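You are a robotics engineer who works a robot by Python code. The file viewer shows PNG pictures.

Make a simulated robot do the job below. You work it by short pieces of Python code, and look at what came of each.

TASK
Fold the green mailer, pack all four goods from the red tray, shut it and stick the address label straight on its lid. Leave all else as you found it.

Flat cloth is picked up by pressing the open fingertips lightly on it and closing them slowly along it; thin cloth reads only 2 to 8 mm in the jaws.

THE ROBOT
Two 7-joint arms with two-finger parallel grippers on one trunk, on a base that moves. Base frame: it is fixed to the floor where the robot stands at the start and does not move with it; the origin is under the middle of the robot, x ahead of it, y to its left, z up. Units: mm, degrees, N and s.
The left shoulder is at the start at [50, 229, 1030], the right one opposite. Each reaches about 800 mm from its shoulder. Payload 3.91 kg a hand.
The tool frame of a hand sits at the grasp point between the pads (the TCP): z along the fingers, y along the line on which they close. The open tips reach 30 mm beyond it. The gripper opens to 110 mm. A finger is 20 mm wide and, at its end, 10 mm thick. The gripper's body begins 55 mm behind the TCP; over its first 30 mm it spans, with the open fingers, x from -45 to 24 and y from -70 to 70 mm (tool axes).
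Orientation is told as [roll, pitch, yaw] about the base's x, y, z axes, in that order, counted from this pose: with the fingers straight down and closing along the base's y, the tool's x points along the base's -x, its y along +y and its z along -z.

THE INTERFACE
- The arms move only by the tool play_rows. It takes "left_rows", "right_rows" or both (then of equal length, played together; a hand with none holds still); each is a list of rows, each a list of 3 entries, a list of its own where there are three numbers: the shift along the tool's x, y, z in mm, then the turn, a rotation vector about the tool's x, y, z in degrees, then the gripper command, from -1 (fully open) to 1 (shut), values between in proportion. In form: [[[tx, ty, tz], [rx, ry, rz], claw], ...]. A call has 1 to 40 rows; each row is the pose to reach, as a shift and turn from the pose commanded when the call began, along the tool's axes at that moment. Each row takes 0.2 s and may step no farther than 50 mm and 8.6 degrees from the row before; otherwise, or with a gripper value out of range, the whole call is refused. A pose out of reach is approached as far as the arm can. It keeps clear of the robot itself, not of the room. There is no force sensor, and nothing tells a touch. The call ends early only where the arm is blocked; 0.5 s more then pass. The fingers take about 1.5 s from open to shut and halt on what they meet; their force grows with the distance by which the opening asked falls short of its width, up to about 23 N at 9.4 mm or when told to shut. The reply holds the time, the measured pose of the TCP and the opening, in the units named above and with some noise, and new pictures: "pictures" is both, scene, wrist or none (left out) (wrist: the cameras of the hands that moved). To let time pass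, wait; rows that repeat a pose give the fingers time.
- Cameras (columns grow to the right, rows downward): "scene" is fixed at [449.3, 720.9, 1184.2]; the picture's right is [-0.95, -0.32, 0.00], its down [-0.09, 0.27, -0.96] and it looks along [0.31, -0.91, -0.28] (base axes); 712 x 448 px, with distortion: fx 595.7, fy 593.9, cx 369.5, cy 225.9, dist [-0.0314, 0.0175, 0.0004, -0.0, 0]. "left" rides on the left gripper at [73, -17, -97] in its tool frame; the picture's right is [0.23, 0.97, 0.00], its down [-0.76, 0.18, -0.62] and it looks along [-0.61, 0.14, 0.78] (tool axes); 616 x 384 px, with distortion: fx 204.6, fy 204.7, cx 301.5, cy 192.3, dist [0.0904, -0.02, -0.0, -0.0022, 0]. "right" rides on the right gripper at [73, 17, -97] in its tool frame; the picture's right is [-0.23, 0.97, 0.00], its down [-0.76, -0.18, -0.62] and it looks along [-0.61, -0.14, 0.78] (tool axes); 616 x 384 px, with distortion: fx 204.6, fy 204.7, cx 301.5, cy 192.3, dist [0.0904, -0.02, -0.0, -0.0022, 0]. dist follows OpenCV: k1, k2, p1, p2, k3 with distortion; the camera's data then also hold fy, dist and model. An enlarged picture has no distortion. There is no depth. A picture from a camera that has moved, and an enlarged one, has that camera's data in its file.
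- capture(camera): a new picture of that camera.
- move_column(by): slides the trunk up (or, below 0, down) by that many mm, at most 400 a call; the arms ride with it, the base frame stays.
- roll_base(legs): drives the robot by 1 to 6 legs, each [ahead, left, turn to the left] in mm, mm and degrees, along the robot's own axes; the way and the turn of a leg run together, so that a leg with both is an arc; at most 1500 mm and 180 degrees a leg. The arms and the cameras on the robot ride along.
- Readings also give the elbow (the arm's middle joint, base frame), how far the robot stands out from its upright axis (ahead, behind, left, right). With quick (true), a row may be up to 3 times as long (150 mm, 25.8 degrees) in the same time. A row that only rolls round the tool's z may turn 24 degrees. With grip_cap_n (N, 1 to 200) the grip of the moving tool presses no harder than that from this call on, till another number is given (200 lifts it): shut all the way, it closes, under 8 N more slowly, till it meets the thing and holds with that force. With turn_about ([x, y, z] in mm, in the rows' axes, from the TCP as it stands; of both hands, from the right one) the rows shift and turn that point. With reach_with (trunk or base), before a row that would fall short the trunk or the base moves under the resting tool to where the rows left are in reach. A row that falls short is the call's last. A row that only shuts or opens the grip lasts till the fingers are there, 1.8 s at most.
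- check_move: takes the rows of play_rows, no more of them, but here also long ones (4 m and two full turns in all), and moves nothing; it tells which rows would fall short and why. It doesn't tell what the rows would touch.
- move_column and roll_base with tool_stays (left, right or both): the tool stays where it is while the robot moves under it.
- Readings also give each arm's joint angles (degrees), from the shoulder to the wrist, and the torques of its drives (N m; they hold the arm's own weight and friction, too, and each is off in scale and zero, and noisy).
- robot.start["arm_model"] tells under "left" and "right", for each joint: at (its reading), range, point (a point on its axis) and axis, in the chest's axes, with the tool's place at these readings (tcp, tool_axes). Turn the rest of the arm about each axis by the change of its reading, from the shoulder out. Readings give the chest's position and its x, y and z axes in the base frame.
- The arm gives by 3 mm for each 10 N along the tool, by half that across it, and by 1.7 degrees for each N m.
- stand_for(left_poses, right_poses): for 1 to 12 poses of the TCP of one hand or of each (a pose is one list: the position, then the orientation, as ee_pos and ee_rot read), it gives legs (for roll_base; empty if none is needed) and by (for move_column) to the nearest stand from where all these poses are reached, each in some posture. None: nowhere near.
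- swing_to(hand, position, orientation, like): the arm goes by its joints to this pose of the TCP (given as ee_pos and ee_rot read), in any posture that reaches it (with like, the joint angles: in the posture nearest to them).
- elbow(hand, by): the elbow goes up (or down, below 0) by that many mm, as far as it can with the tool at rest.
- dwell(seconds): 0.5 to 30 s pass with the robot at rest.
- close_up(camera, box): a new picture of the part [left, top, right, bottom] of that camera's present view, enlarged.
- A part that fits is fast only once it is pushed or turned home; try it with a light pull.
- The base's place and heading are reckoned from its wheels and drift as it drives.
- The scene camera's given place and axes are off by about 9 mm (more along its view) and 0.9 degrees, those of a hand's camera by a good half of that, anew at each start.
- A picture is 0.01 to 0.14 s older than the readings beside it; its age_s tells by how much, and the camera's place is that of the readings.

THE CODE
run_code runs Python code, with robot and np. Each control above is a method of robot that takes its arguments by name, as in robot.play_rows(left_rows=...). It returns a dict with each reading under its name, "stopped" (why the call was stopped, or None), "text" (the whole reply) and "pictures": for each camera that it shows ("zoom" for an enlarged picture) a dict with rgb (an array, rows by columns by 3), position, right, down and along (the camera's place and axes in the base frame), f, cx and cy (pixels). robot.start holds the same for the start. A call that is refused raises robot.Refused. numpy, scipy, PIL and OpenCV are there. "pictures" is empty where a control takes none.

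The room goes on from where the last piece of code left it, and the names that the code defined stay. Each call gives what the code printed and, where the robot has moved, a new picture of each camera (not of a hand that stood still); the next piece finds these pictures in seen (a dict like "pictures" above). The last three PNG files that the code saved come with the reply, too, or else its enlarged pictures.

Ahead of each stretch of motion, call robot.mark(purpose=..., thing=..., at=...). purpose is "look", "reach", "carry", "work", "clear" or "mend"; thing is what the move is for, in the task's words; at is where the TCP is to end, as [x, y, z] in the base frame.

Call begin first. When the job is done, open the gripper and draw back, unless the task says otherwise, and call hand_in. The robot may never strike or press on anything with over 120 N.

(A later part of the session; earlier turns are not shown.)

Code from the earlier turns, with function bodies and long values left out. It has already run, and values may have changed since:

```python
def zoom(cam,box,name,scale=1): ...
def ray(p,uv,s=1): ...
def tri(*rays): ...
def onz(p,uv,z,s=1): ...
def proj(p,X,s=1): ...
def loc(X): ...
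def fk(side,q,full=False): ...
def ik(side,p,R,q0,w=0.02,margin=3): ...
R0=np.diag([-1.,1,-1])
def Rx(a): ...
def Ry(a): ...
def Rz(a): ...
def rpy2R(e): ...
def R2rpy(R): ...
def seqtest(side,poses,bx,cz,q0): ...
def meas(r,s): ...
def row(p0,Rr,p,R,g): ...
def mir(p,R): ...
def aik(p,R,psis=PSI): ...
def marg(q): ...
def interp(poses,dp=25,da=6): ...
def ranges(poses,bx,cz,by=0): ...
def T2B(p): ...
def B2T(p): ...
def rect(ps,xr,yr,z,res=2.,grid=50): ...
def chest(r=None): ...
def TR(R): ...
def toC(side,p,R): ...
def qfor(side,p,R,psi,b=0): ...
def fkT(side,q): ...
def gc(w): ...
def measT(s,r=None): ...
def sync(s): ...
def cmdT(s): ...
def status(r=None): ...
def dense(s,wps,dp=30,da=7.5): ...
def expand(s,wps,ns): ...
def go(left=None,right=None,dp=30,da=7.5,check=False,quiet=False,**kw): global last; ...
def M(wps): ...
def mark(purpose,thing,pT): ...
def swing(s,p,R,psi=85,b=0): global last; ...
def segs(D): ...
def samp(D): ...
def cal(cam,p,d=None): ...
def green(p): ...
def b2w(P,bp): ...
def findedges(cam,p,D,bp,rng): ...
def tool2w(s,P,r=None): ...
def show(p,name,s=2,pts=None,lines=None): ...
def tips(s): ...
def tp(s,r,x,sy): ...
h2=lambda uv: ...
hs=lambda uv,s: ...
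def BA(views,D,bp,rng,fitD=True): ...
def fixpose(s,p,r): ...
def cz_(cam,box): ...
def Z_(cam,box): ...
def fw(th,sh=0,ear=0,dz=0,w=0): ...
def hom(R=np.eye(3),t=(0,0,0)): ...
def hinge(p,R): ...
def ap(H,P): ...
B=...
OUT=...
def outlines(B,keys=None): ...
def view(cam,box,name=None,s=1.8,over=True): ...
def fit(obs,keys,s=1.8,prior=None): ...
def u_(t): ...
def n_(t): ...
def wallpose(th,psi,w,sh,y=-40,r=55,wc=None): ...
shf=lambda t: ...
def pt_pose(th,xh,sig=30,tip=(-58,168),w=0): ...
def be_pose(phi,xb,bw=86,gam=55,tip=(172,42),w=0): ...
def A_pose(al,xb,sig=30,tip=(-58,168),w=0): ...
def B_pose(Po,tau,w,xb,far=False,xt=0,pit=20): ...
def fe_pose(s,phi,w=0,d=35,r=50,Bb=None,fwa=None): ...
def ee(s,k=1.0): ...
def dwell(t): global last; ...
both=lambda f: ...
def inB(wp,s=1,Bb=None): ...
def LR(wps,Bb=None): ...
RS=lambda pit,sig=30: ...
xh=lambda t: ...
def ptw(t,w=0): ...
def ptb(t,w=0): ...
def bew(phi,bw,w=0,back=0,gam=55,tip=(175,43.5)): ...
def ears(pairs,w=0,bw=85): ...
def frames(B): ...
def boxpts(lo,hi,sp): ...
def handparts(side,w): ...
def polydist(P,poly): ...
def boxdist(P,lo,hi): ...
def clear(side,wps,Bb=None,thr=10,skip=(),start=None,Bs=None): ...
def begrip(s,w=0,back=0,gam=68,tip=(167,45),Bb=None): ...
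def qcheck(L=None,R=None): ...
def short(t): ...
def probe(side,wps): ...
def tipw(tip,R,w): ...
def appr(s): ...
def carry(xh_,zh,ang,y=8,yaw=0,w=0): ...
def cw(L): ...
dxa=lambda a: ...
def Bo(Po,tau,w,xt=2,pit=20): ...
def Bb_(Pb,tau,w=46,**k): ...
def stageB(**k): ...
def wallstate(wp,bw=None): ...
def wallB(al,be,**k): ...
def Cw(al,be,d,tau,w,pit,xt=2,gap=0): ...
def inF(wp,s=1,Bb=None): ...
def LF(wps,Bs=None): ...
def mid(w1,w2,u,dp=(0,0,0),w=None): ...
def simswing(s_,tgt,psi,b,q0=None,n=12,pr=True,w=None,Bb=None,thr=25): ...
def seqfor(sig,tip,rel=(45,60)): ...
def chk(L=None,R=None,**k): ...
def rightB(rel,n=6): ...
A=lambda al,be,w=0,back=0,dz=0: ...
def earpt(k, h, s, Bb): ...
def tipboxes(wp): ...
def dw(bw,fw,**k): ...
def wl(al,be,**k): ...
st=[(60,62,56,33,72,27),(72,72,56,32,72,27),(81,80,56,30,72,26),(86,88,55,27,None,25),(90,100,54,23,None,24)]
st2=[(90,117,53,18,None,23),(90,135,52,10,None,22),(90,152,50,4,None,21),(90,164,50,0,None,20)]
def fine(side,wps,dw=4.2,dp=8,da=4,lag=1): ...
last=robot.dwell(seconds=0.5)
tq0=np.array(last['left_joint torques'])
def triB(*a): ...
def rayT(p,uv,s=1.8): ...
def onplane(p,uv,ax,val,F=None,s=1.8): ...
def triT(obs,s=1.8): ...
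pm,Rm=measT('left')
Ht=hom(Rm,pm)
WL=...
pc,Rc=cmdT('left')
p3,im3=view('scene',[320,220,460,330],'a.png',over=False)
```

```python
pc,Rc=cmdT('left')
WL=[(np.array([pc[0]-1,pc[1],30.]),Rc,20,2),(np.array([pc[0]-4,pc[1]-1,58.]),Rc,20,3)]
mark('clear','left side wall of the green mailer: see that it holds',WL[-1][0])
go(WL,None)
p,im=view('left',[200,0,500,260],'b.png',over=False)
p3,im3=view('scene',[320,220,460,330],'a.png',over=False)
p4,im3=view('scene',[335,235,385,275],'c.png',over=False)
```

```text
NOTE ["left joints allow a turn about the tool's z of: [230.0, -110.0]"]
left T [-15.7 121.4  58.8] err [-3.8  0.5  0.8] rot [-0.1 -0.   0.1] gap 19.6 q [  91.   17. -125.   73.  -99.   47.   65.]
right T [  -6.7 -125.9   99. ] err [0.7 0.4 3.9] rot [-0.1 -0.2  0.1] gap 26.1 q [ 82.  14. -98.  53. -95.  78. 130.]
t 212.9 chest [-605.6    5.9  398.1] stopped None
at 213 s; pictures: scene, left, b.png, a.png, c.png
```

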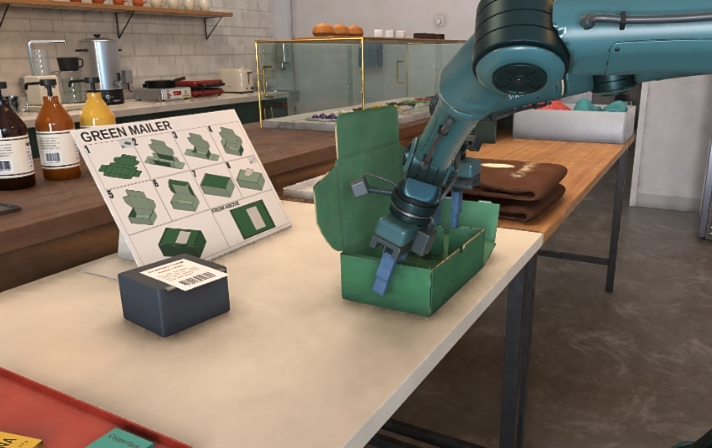

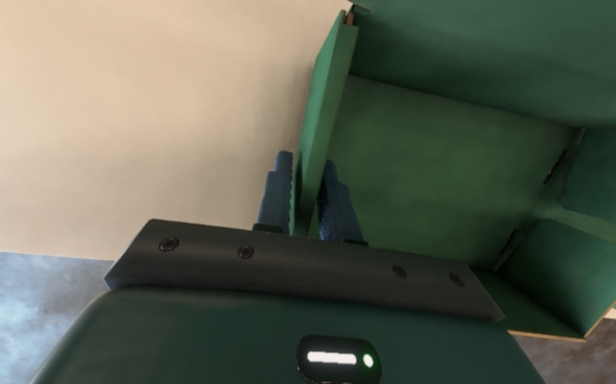

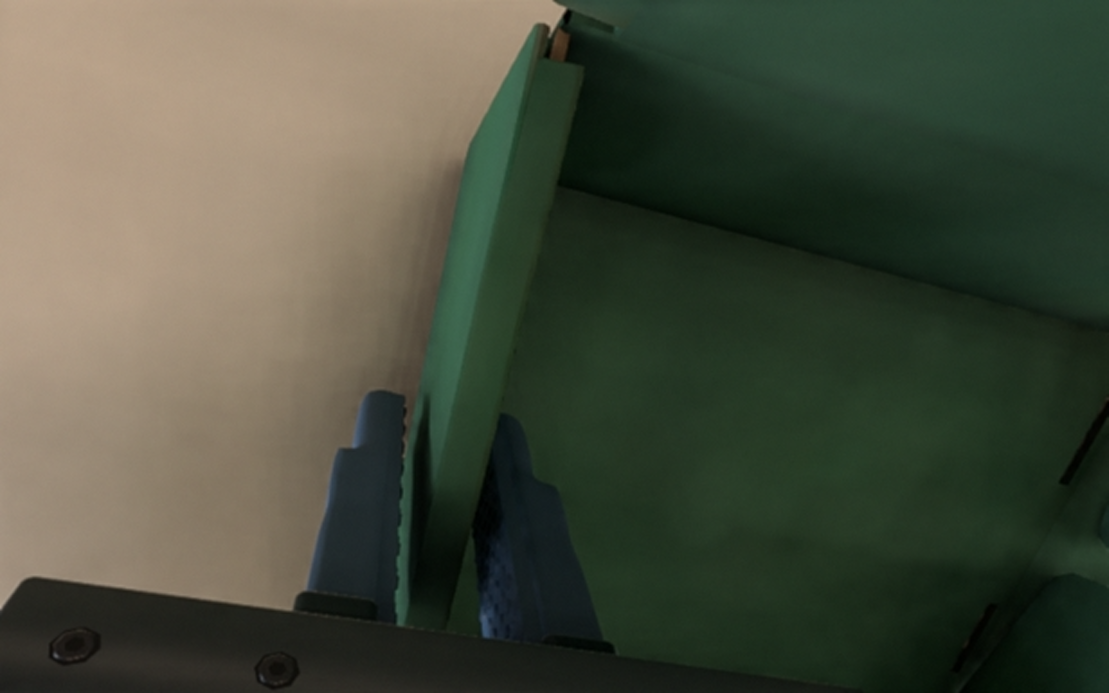

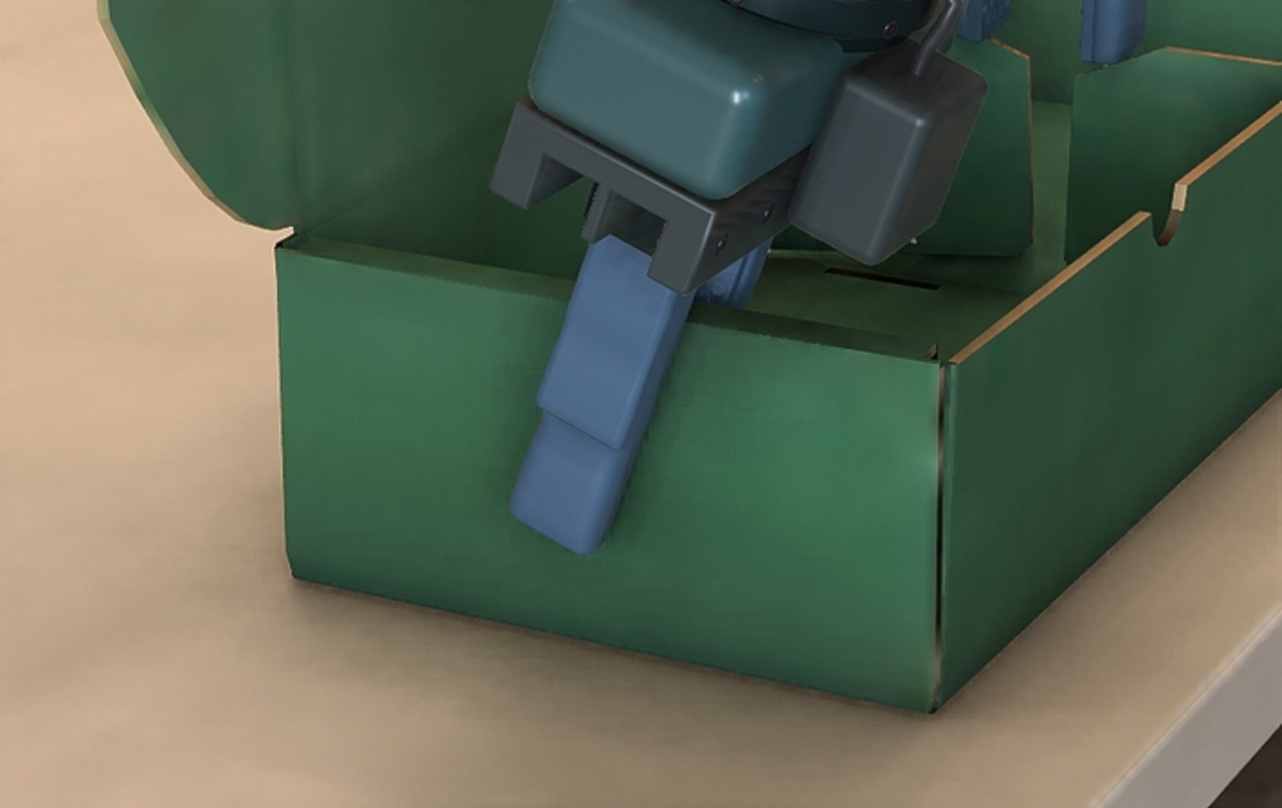

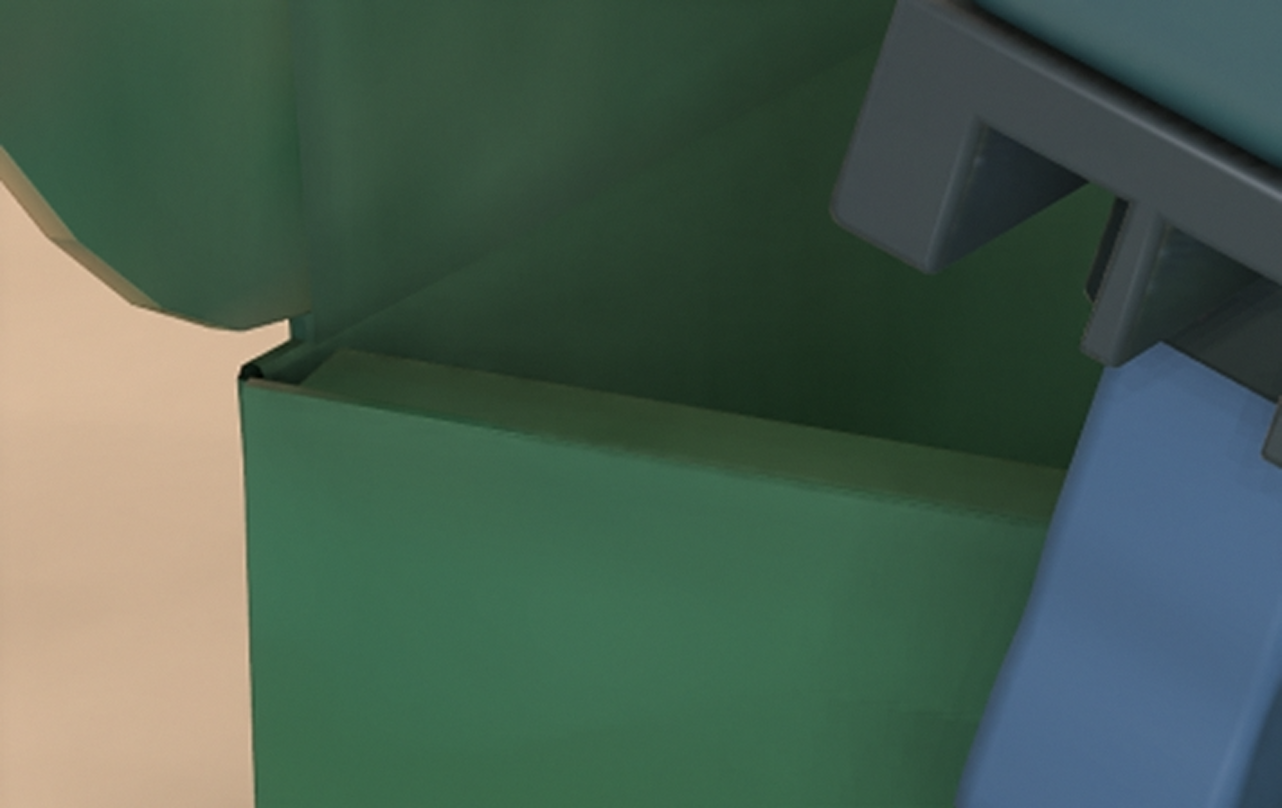

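```python
B.update(oL=90,s1L=90,s2L=90,x=-6.5,y=4.5,yaw=0,bw=86,fw=86,oR=50,s1R=26,s2R=26,beR=86,feR=86)
def wr(al,be,**k):
    Bb=dict(B);Bb.update(oR=al,s1R=be/2,s2R=be/2,**k);return Bb
pc,Rc=cmdT('right');c=(pc,Rc,26)
r4=inB(Cw(50,52,56,33,72,27,gap=22),-1)
up=(np.array([-22,-124,165.]),Ry(-6)@Rc,26)
WR=[(pc+[-2,0,18],Rc,26),up,(np.array([-42,-165,200.]),mid(up,r4,0.3)[1],50),(np.array([-42,-232,180.]),mid(up,r4,0.7)[1],72),r4]
for al,be in((52,53),(42,53)): clear('right',WR,thr=15,Bb=wr(al,be),skip=('beR','feR'))
c0=[inB(Cw(52,52,56,33,72,27),-1)];c1=[inB(Cw(*a),-1) for a in st];c2=[inB(Cw(*a),-1) for a in st2]
chk(None,WR+c0+c1+c2,dp=25,da=6)
```

```text
right clear: {('f+', 's2R'): (0.0, 2.14), ('f-', 's2R'): (6.4, 2.05), ('body', 's2R'): (14.6, 0.25)}
right clear: {('f+', 's2R'): (14.4, 2.43), ('f-', 's2R'): (6.5, 5.0)}
check 36 every row is in reach
at 213 s; pictures: scene
```

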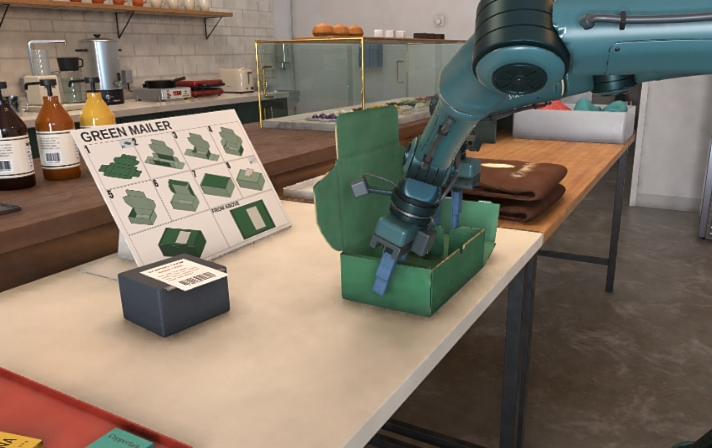

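```python
r4=inB(Cw(48,52,56,33,72,27,gap=26),-1)
up=(np.array([-24,-116,184.]),Ry(-6)@Rc,26)
WR=[(pc+[-2,2,20],Rc,26),up,(np.array([-42,-165,212.]),mid(up,r4,0.3)[1],50),(np.array([-42,-236,186.]),mid(up,r4,0.7)[1],72),r4]
ok=True
for al,be in((53,53),(42,53)):
    r=clear('right',WR,thr=15,Bb=wr(al,be),skip=('beR','feR'));ok&=all(v[0]>7 for v in r.values())
t=qcheck(None,WR+c0+c1+c2);print(t[:200])
if ok and 'every row' in t:
    pl,Rl=cmdT('left');hl=(pl,Rl,3)
    mark('reach','right inner wall of the green mailer, near its free edge',r4[0])
    go([hl]*len(WR),WR,dp=25,da=6)
    p2,im=view('right',[0,0,616,384],'b.png')
    p3,im3=view('scene',[290,100,550,330],'a.png')
```

```text
right clear: {('f+', 's2R'): (7.1, 0.2), ('f-', 's2R'): (7.2, 0.2), ('body', 's2R'): (13.7, 0.2)}
right clear: {('f-', 's2R'): (14.5, 5.0)}
every row is in reach
NOTE ["left joints allow a turn about the tool's z of: [230.0, -110.0]", "right joints allow a turn about the tool's z of: [190.0, -200.0]"]
left T [-14.5 120.5  56.7] err [-2.5 -0.4 -1.3] rot [0.1 0.2 0.2] gap 9.1 q [  91.   17. -125.   73.  -99.   47.   66.]
right T [ -18.9 -239.6  122.9] err [-0.8  0.3 -1. ] rot [-0.1 -0.1  0.2] gap 72.3 q [ 73.  53. -90.  83. -80.  37.  28.]
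t 218.1 chest [-605.     5.7  401.3] stopped None
at 218 s; pictures: scene, right, left, b.png, a.png
```

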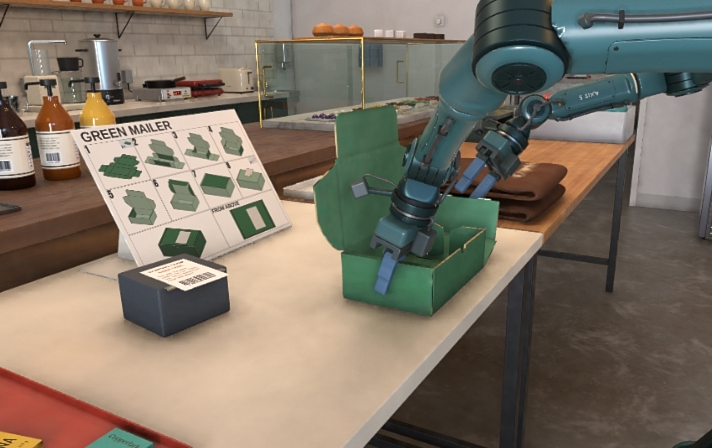

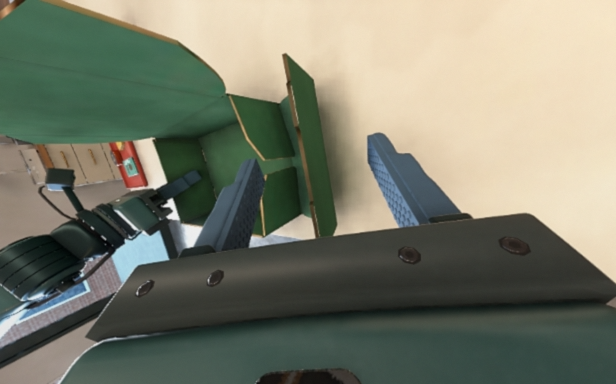

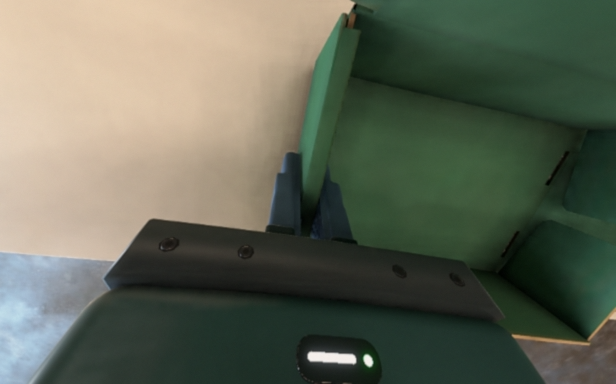

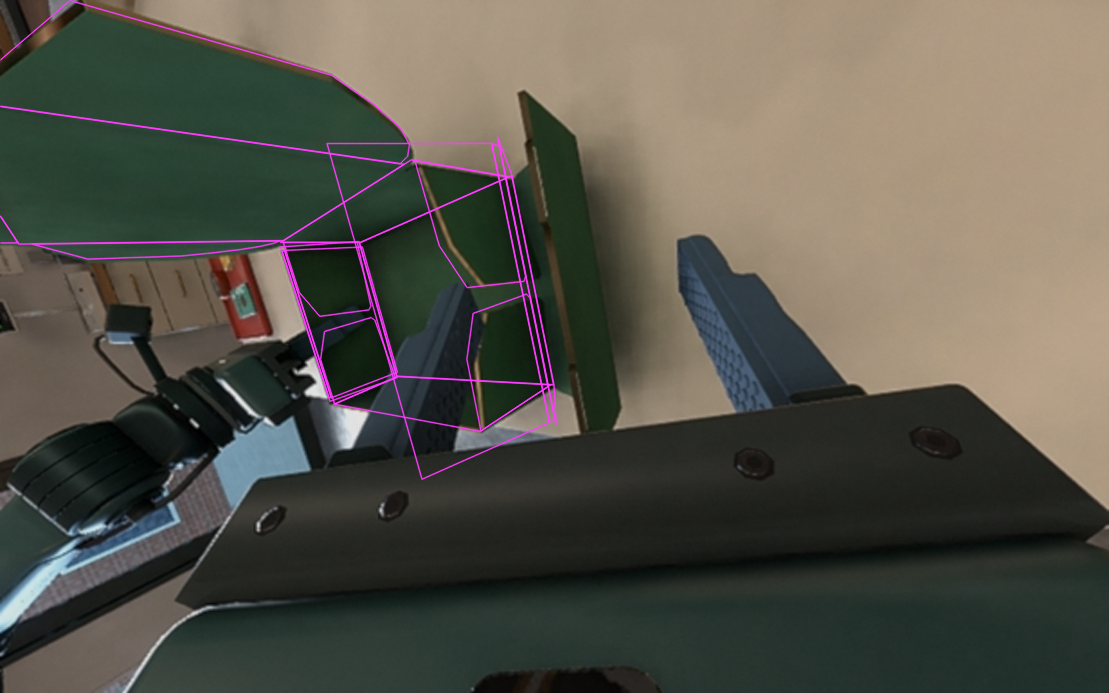

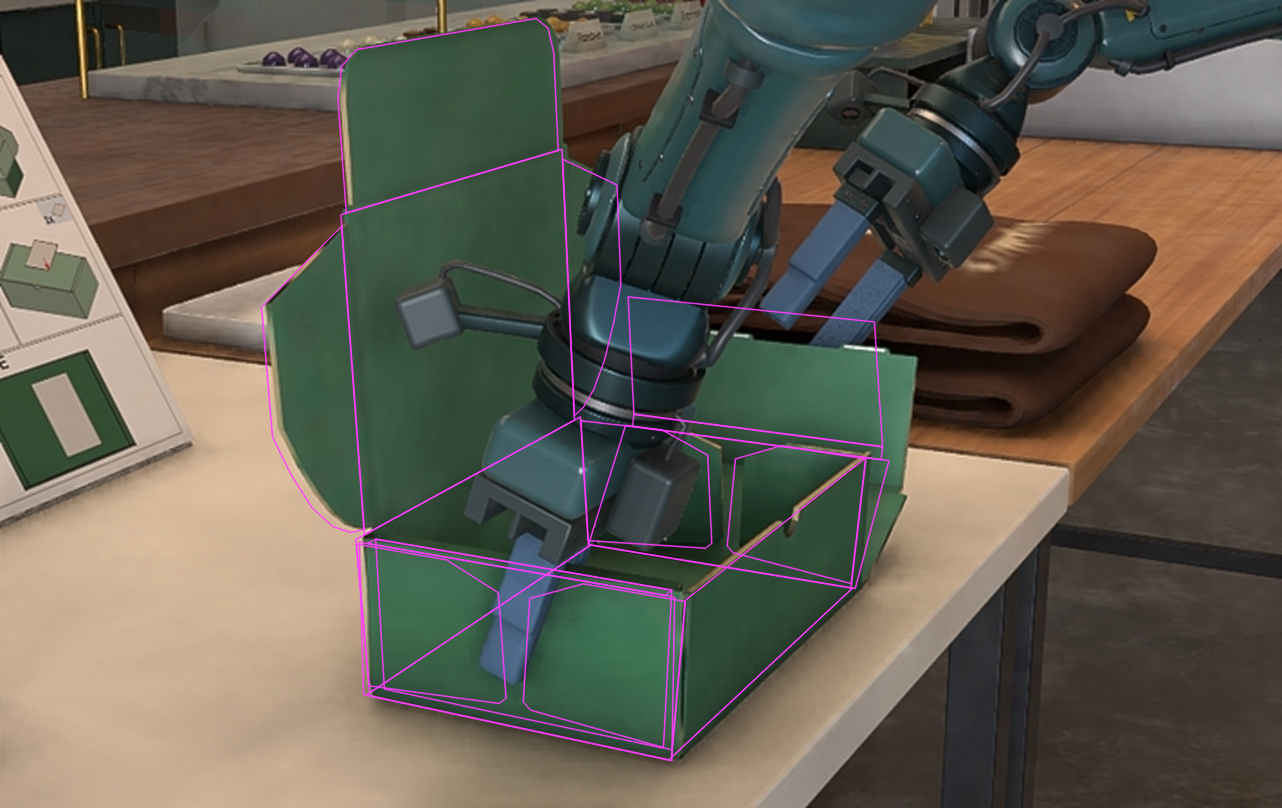

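```python
obs=[(p2,'s2R',(70.9,-275.5,1.5),(521,92)),(p2,'s2R',(73.6,-202,0),(577,136)),(p2,'s2R',(-73.6,-202,0),(621,408)),(p3,'s2R',(-70.9,-275.5,1.5),(916,357)),(p3,'oR',(-78,-195,1.5),(906,495)),
(p2,'beR',(145.9,-164.5,1.5),(452,247)),(p2,'beR',(132.9,-189.8,1.5),(481,285)),(p2,'feR',(-132.9,-189.8,1.5),(485,315)),(p2,'feR',(-145.9,-164.5,1.5),(478,362)),(p2,'fw',(-149.8,-117,1.5),(483,428)),(p2,'bw',(151.5,-117,1.5),(415,161)),
(p3,'oL',(78,120,0),(373,693)),(p3,'oL',(-78,120,0),(678,759)),(p3,'floor',(-76.5,-120,0),(856,586)),(p3,'fw',(-149.8,-117,1.5),(867,454)),(p3,'lid',(300,109.5,1.5),(347,212)),(p3,'wR',(271.3,-175.5,1.5),(618,184))]
B.update(oR=24,s1R=26)
fit(obs,['x','y','yaw','roll','oR','s2R','beR','feR','fw','bw'])
pz,im=view('right',[240,70,360,240],'b.png',over=False)
show(p2,'a.png',1.8,lines=outlines(B))
pz2,im=view('right',[140,120,240,235],'c.png',over=False)
```

```text
{'x': -9.3, 'y': 0.9, 'yaw': -0.0, 'roll': -0.0, 'oR': 22.5, 's2R': 19.7, 'beR': 77.4, 'feR': 81.0, 'fw': 88.0, 'bw': 85.4} res mm [-0.6 -1.7 -0.5 -0.4  0.5  1.2  0.5 -0.7 -0.4  2.3 -1.4 -1.8  0.2  0.3  0.9 -1.1 -0.9 -1.5  0.2  2.6  0.1  0.2 -1.2  0.3  0.5  0.3  1.8  1.6  0.5  0.7 -0.6  0.6  1.6
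 -0.1]
at 218 s; pictures: b.png, a.png, c.png
```

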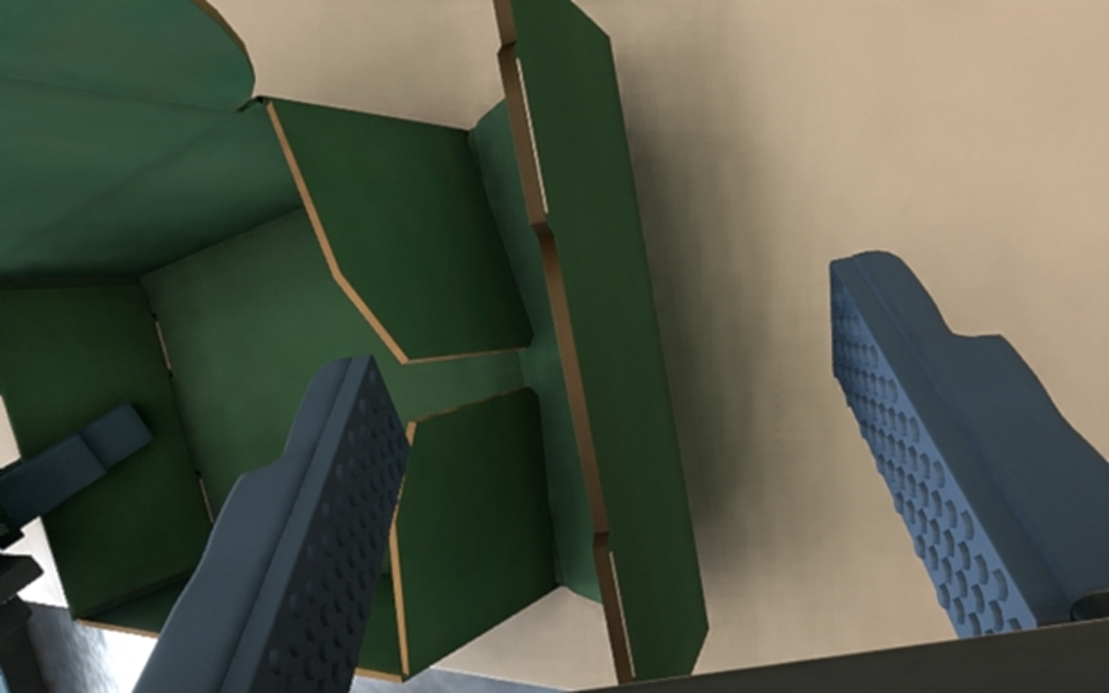

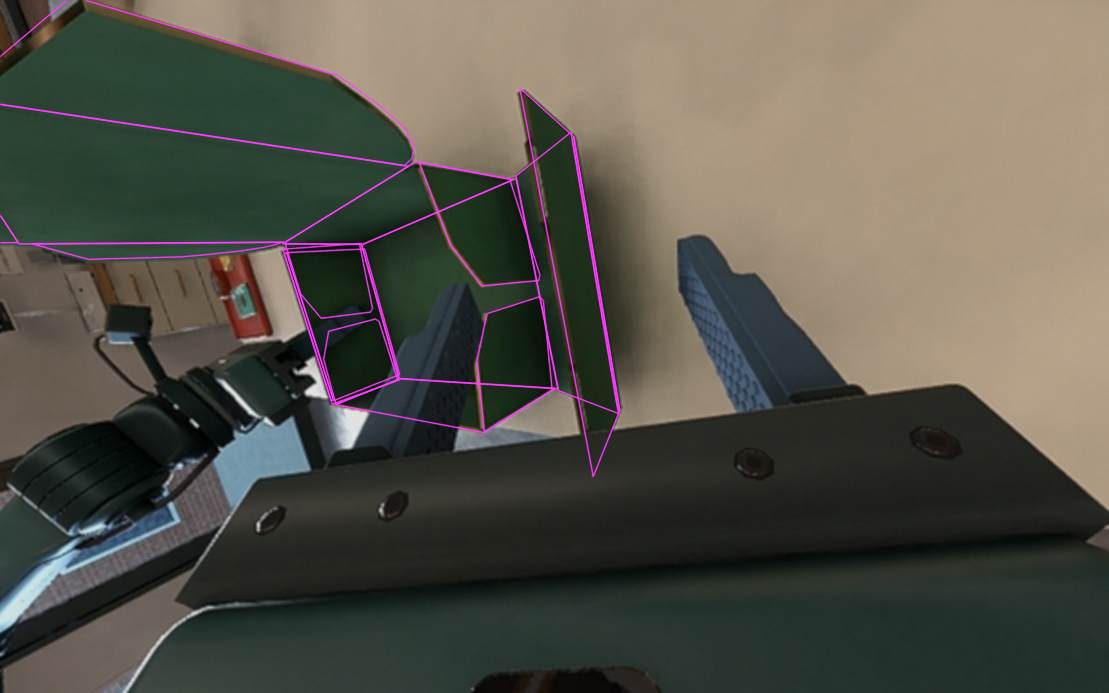

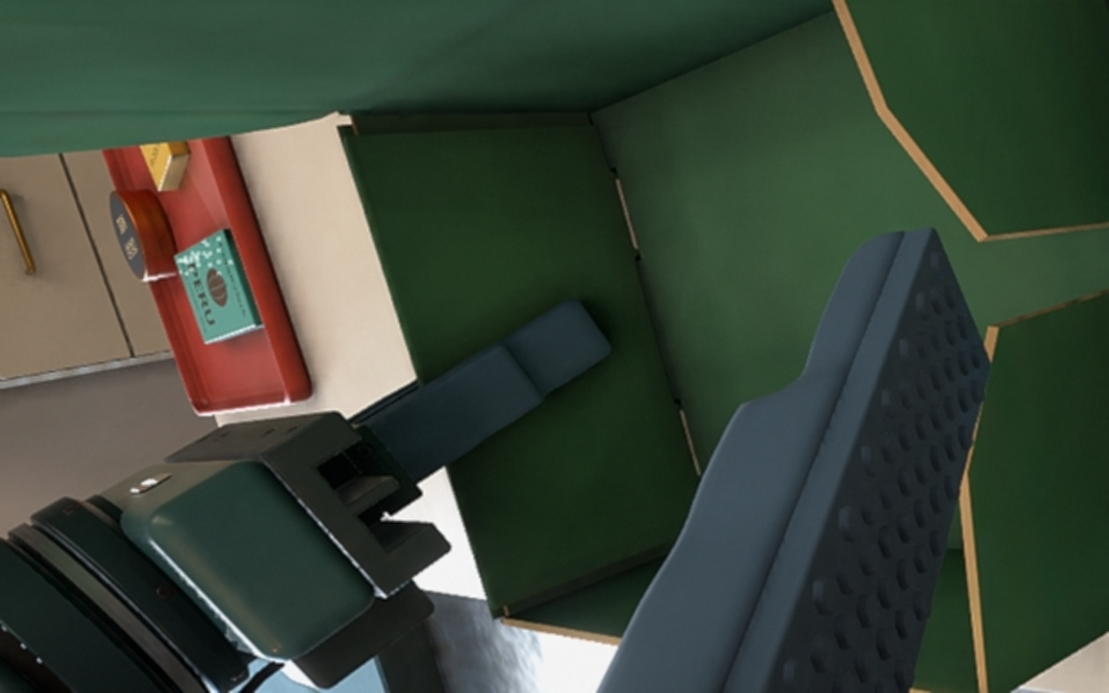

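```python
pz2,im=view('right',[183,140,221,164],'c.png',over=False)
pz3,im=view('right',[190,178,228,202],'b.png',over=False)
pz4,im=view('right',[280,70,320,130],'a.png',over=False)
```

```text
at 218 s; pictures: c.png, b.png, a.png
```

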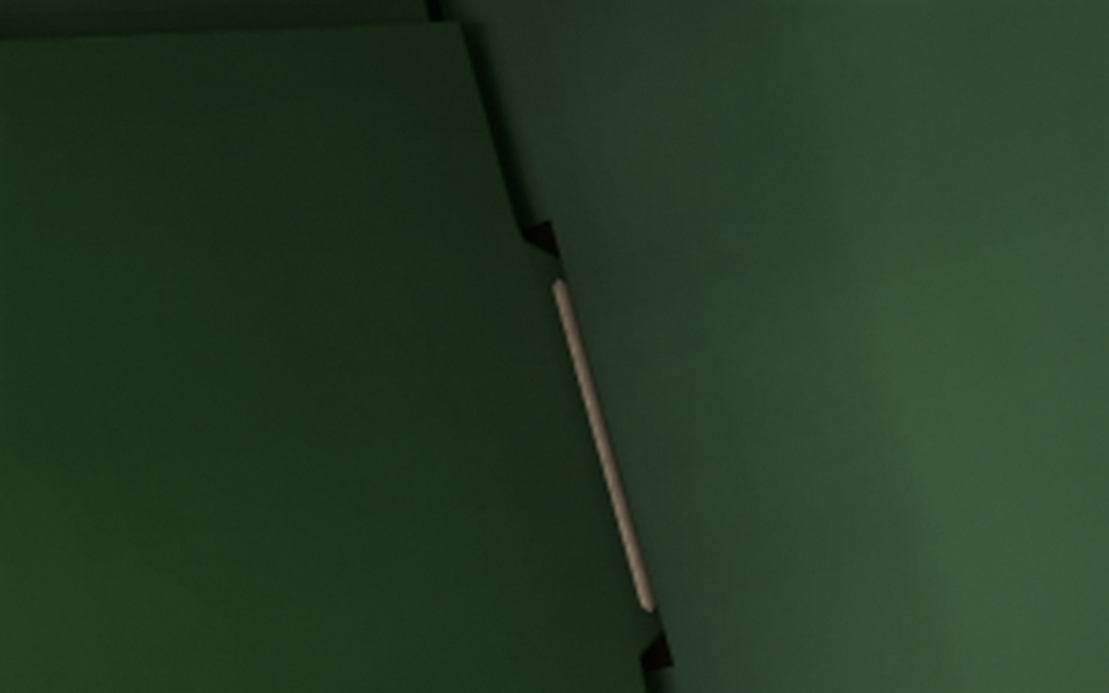

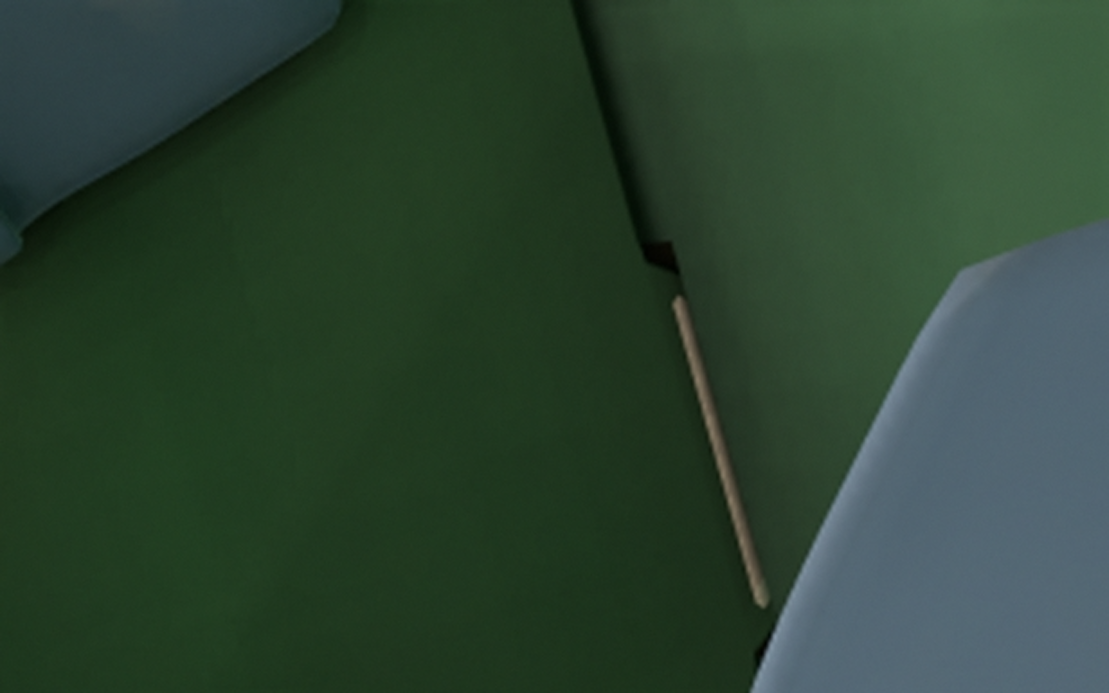

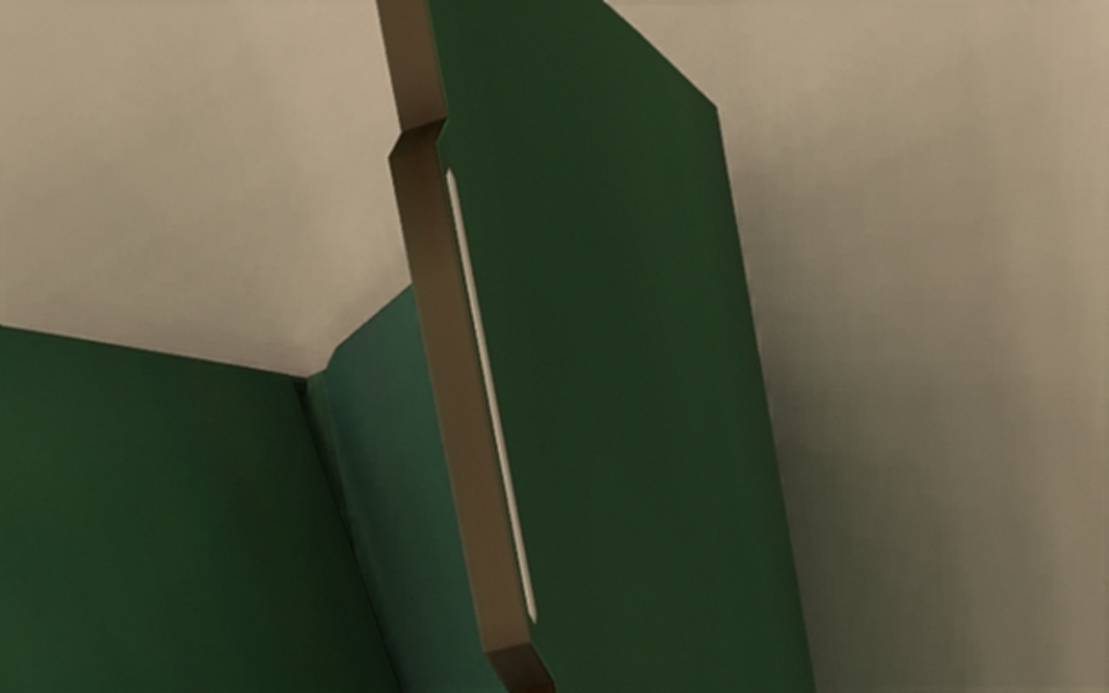

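```python
pa,im=view('scene',[465,190,505,215],'a.png',over=False)
pb,im=view('left',[520,130,616,300],'b.png',over=False)
F=frames(B)['floor']
for n,uv in(('wall bottom edge at tab',(523,237)),('tab side lower',(557,257)),('bead top end',(558,283)),('bead low end',(648,607)),('wall bottom edge2',(642,658)),('wall back corner',(461,22))):
    print(n,onplane(pz2,uv,1,112,F).round(1))
for n,uv in(('slot corner',(551,221)),('slot corner2',(673,666))): print(n,onplane(pz2,uv,2,3,F).round(1))
```

```text
wall bottom edge at tab [ 53.8 112.    6. ]
tab side lower [ 52.2 112.    4. ]
bead top end [ 50.4 112.    4.4]
bead low end [ 27.3 112.    4.4]
wall bottom edge2 [ 23.9 112.    5.9]
wall back corner [ 68.8 112.    6.1]
slot corner [ 54.8 113.4   3. ]
slot corner2 [ 23.  113.7   3. ]
at 218 s; pictures: a.png, b.png
```

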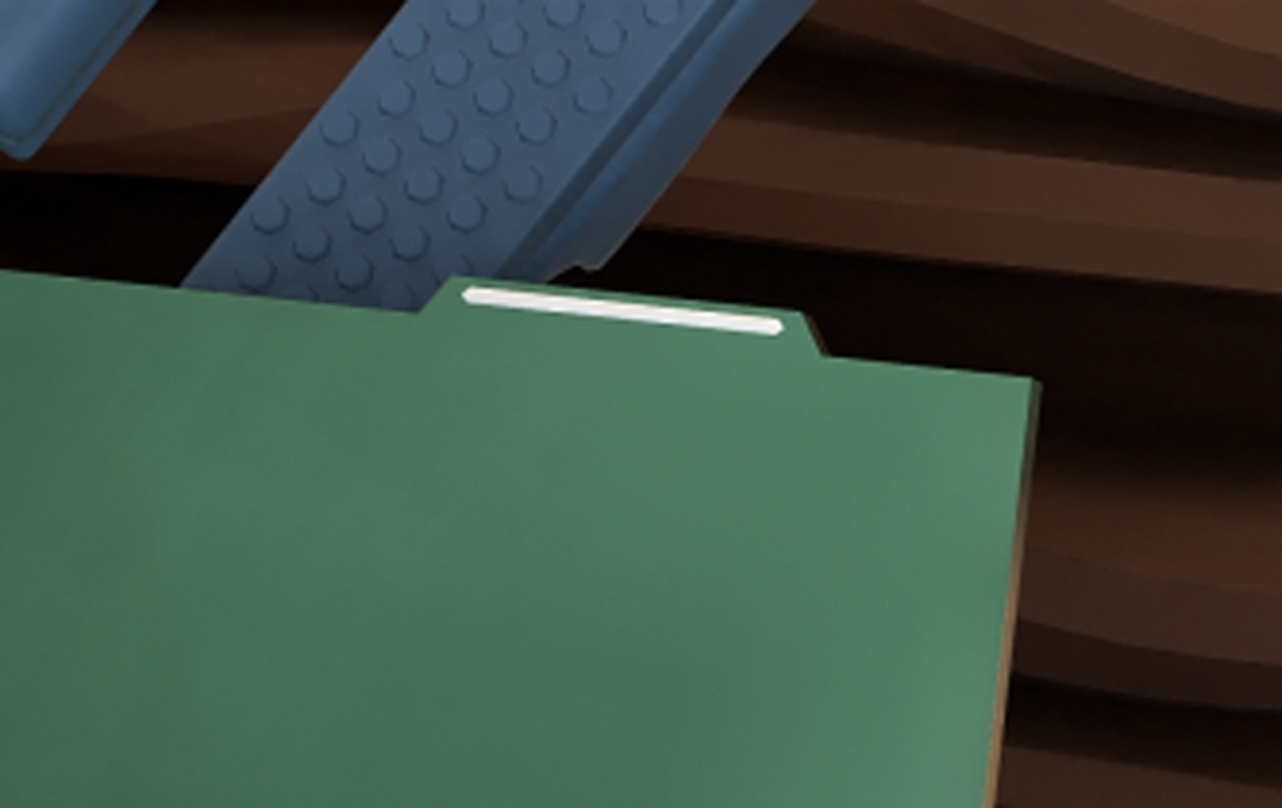

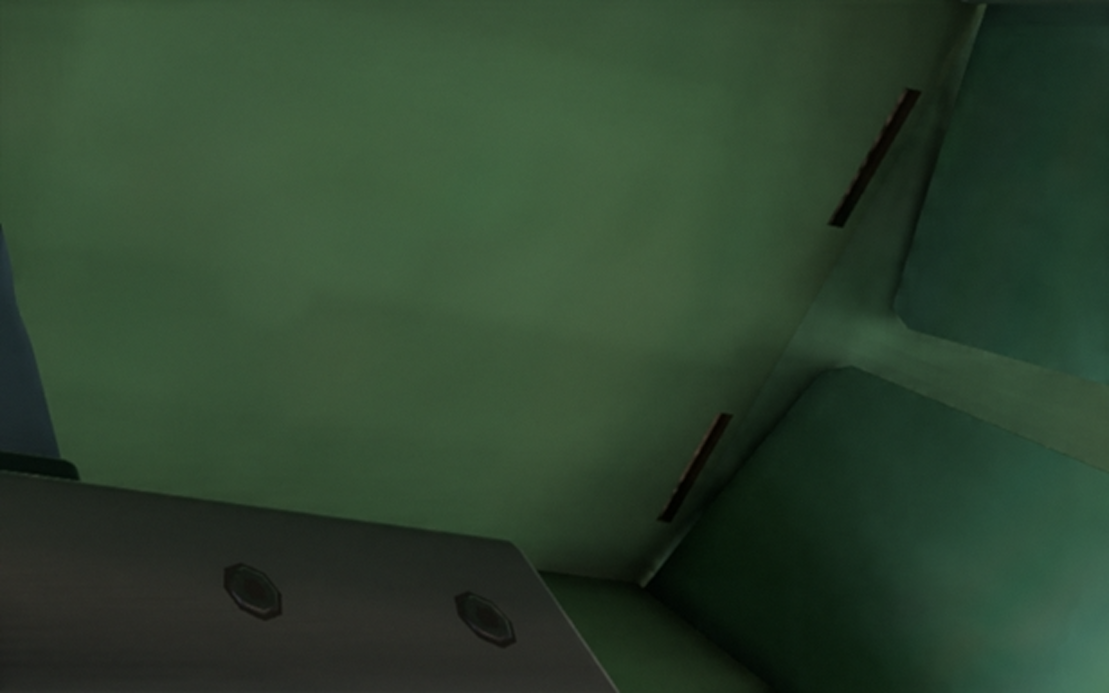

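```python
B.update(roll=0,y=2.5,s1R=23,s2R=23)
pl,Rl=cmdT('left');R27=Ry(-27)@Rz(180)@R0
x_=B['x']+13
WL=[(np.array([x_,pl[1],53.]),R27,14,3),(np.array([x_,pl[1],46.]),R27,7.5,2),(np.array([x_,pl[1],36.]),R27,7.5,2),(np.array([x_,pl[1],28.]),R27,7.5,2),(np.array([x_,pl[1],28.]),R27,7.5,2)]
clear('left',WL[:2],thr=12,skip=[(f,k) for f in('f+','f-') for k in OUT])
mark('work','press the top of the left side wall of the green mailer home',WL[-1][0])
go([(pl,Rl,14)]+WL,None);print(np.array(last['left_joint torques'])-tq0)
pz2,im=view('right',[183,140,221,164],'c.png',over=False)
pz3,im=view('right',[140,120,240,235],'b.png',over=False)
p4,im3=view('scene',[335,235,385,275],'a.png',over=False)
```

```text
left clear: {('body', 'oL'): (4.5, 2.0), ('body', 's1L'): (2.8, 2.0), ('body', 's2L'): (4.3, 2.0), ('body', 'feL'): (7.6, 2.0)}
NOTE ["left joints allow a turn about the tool's z of: [250.0, -110.0]"]
left T [  2.9 121.   46.2] err [-0.8  0.2 18.2] rot [-0.1  0.3  0.3] gap 9.7 q [  87.   17. -123.   71. -111.   44.   72.]
right T [ -20.7 -238.9  124.9] err [-2.6  0.9  1. ] rot [-0.2 -0.4  0.3] gap 72.3 q [ 75.  53. -92.  84. -79.  36.  28.]
t 220.9 chest [-608.2    5.5  396.2] stopped None
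[-15.7   0.5  -7.4   2.5   0.9   0.6  -0. ]
at 221 s; pictures: scene, left, c.png, b.png, a.png
```

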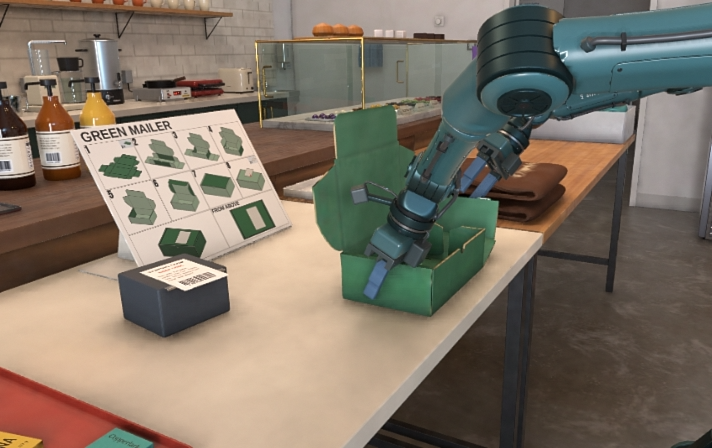

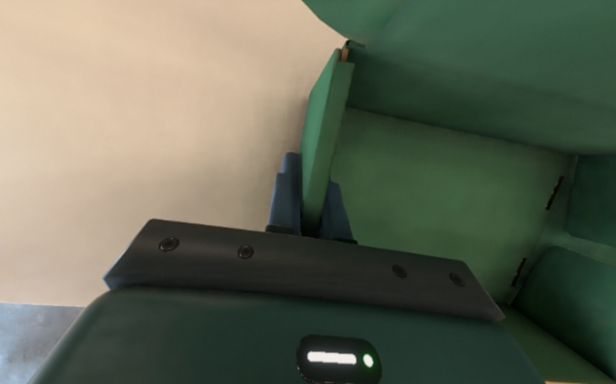

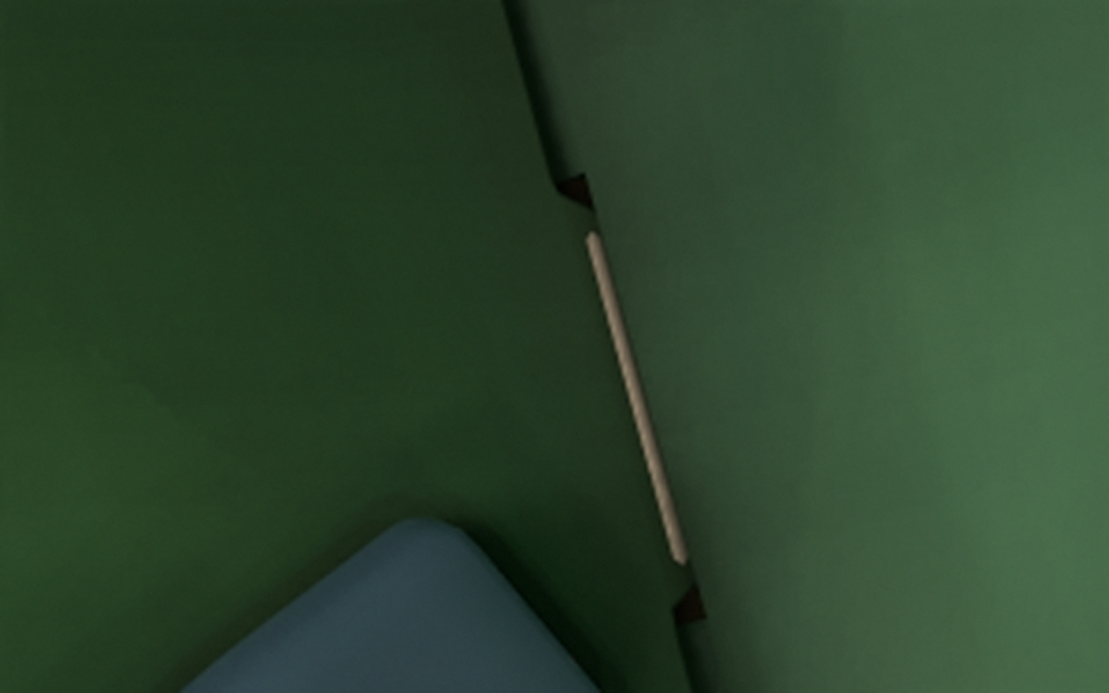

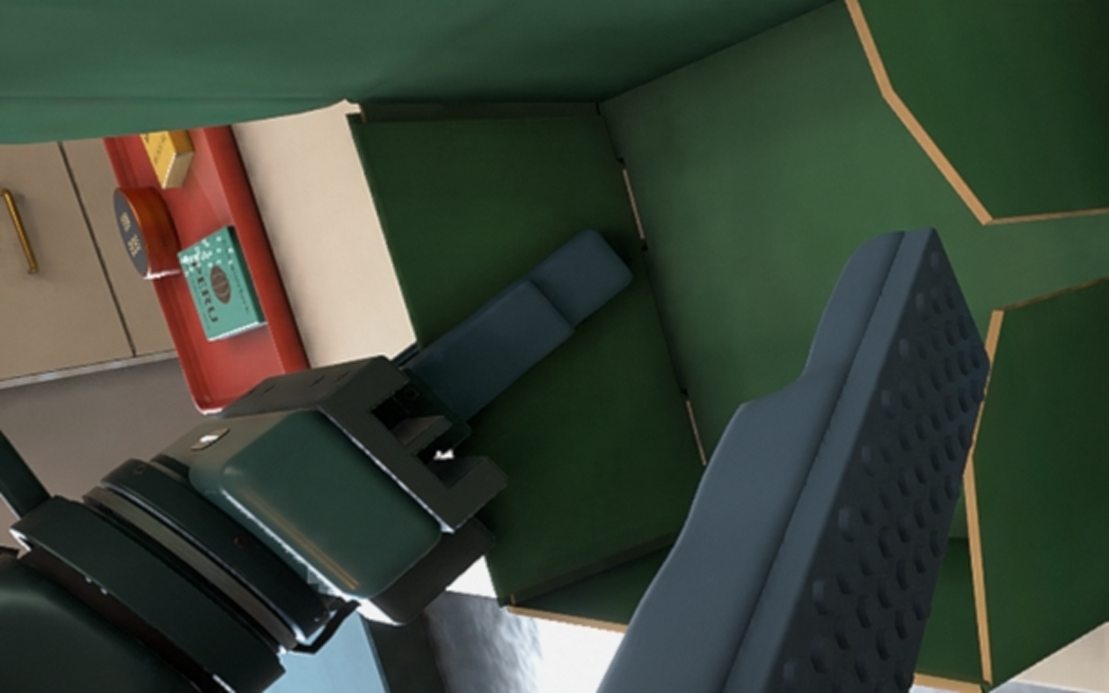

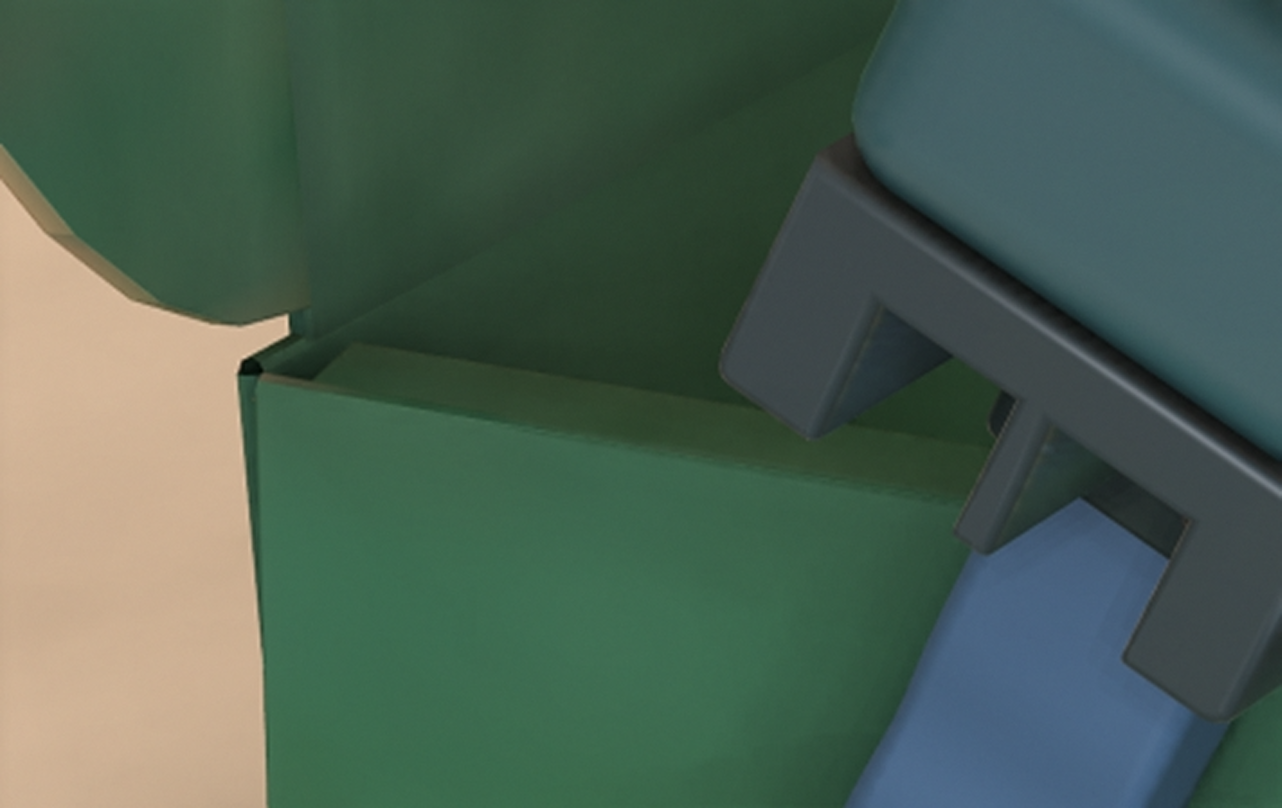

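```python
pb,im=view('left',[535,165,575,225],'b.png',over=False)
pc_,im=view('left',[325,30,375,75],'c.png',over=False)
pd,im=view('right',[145,125,183,149],'a.png',over=False)
```

```text
at 221 s; pictures: b.png, c.png, a.png
```

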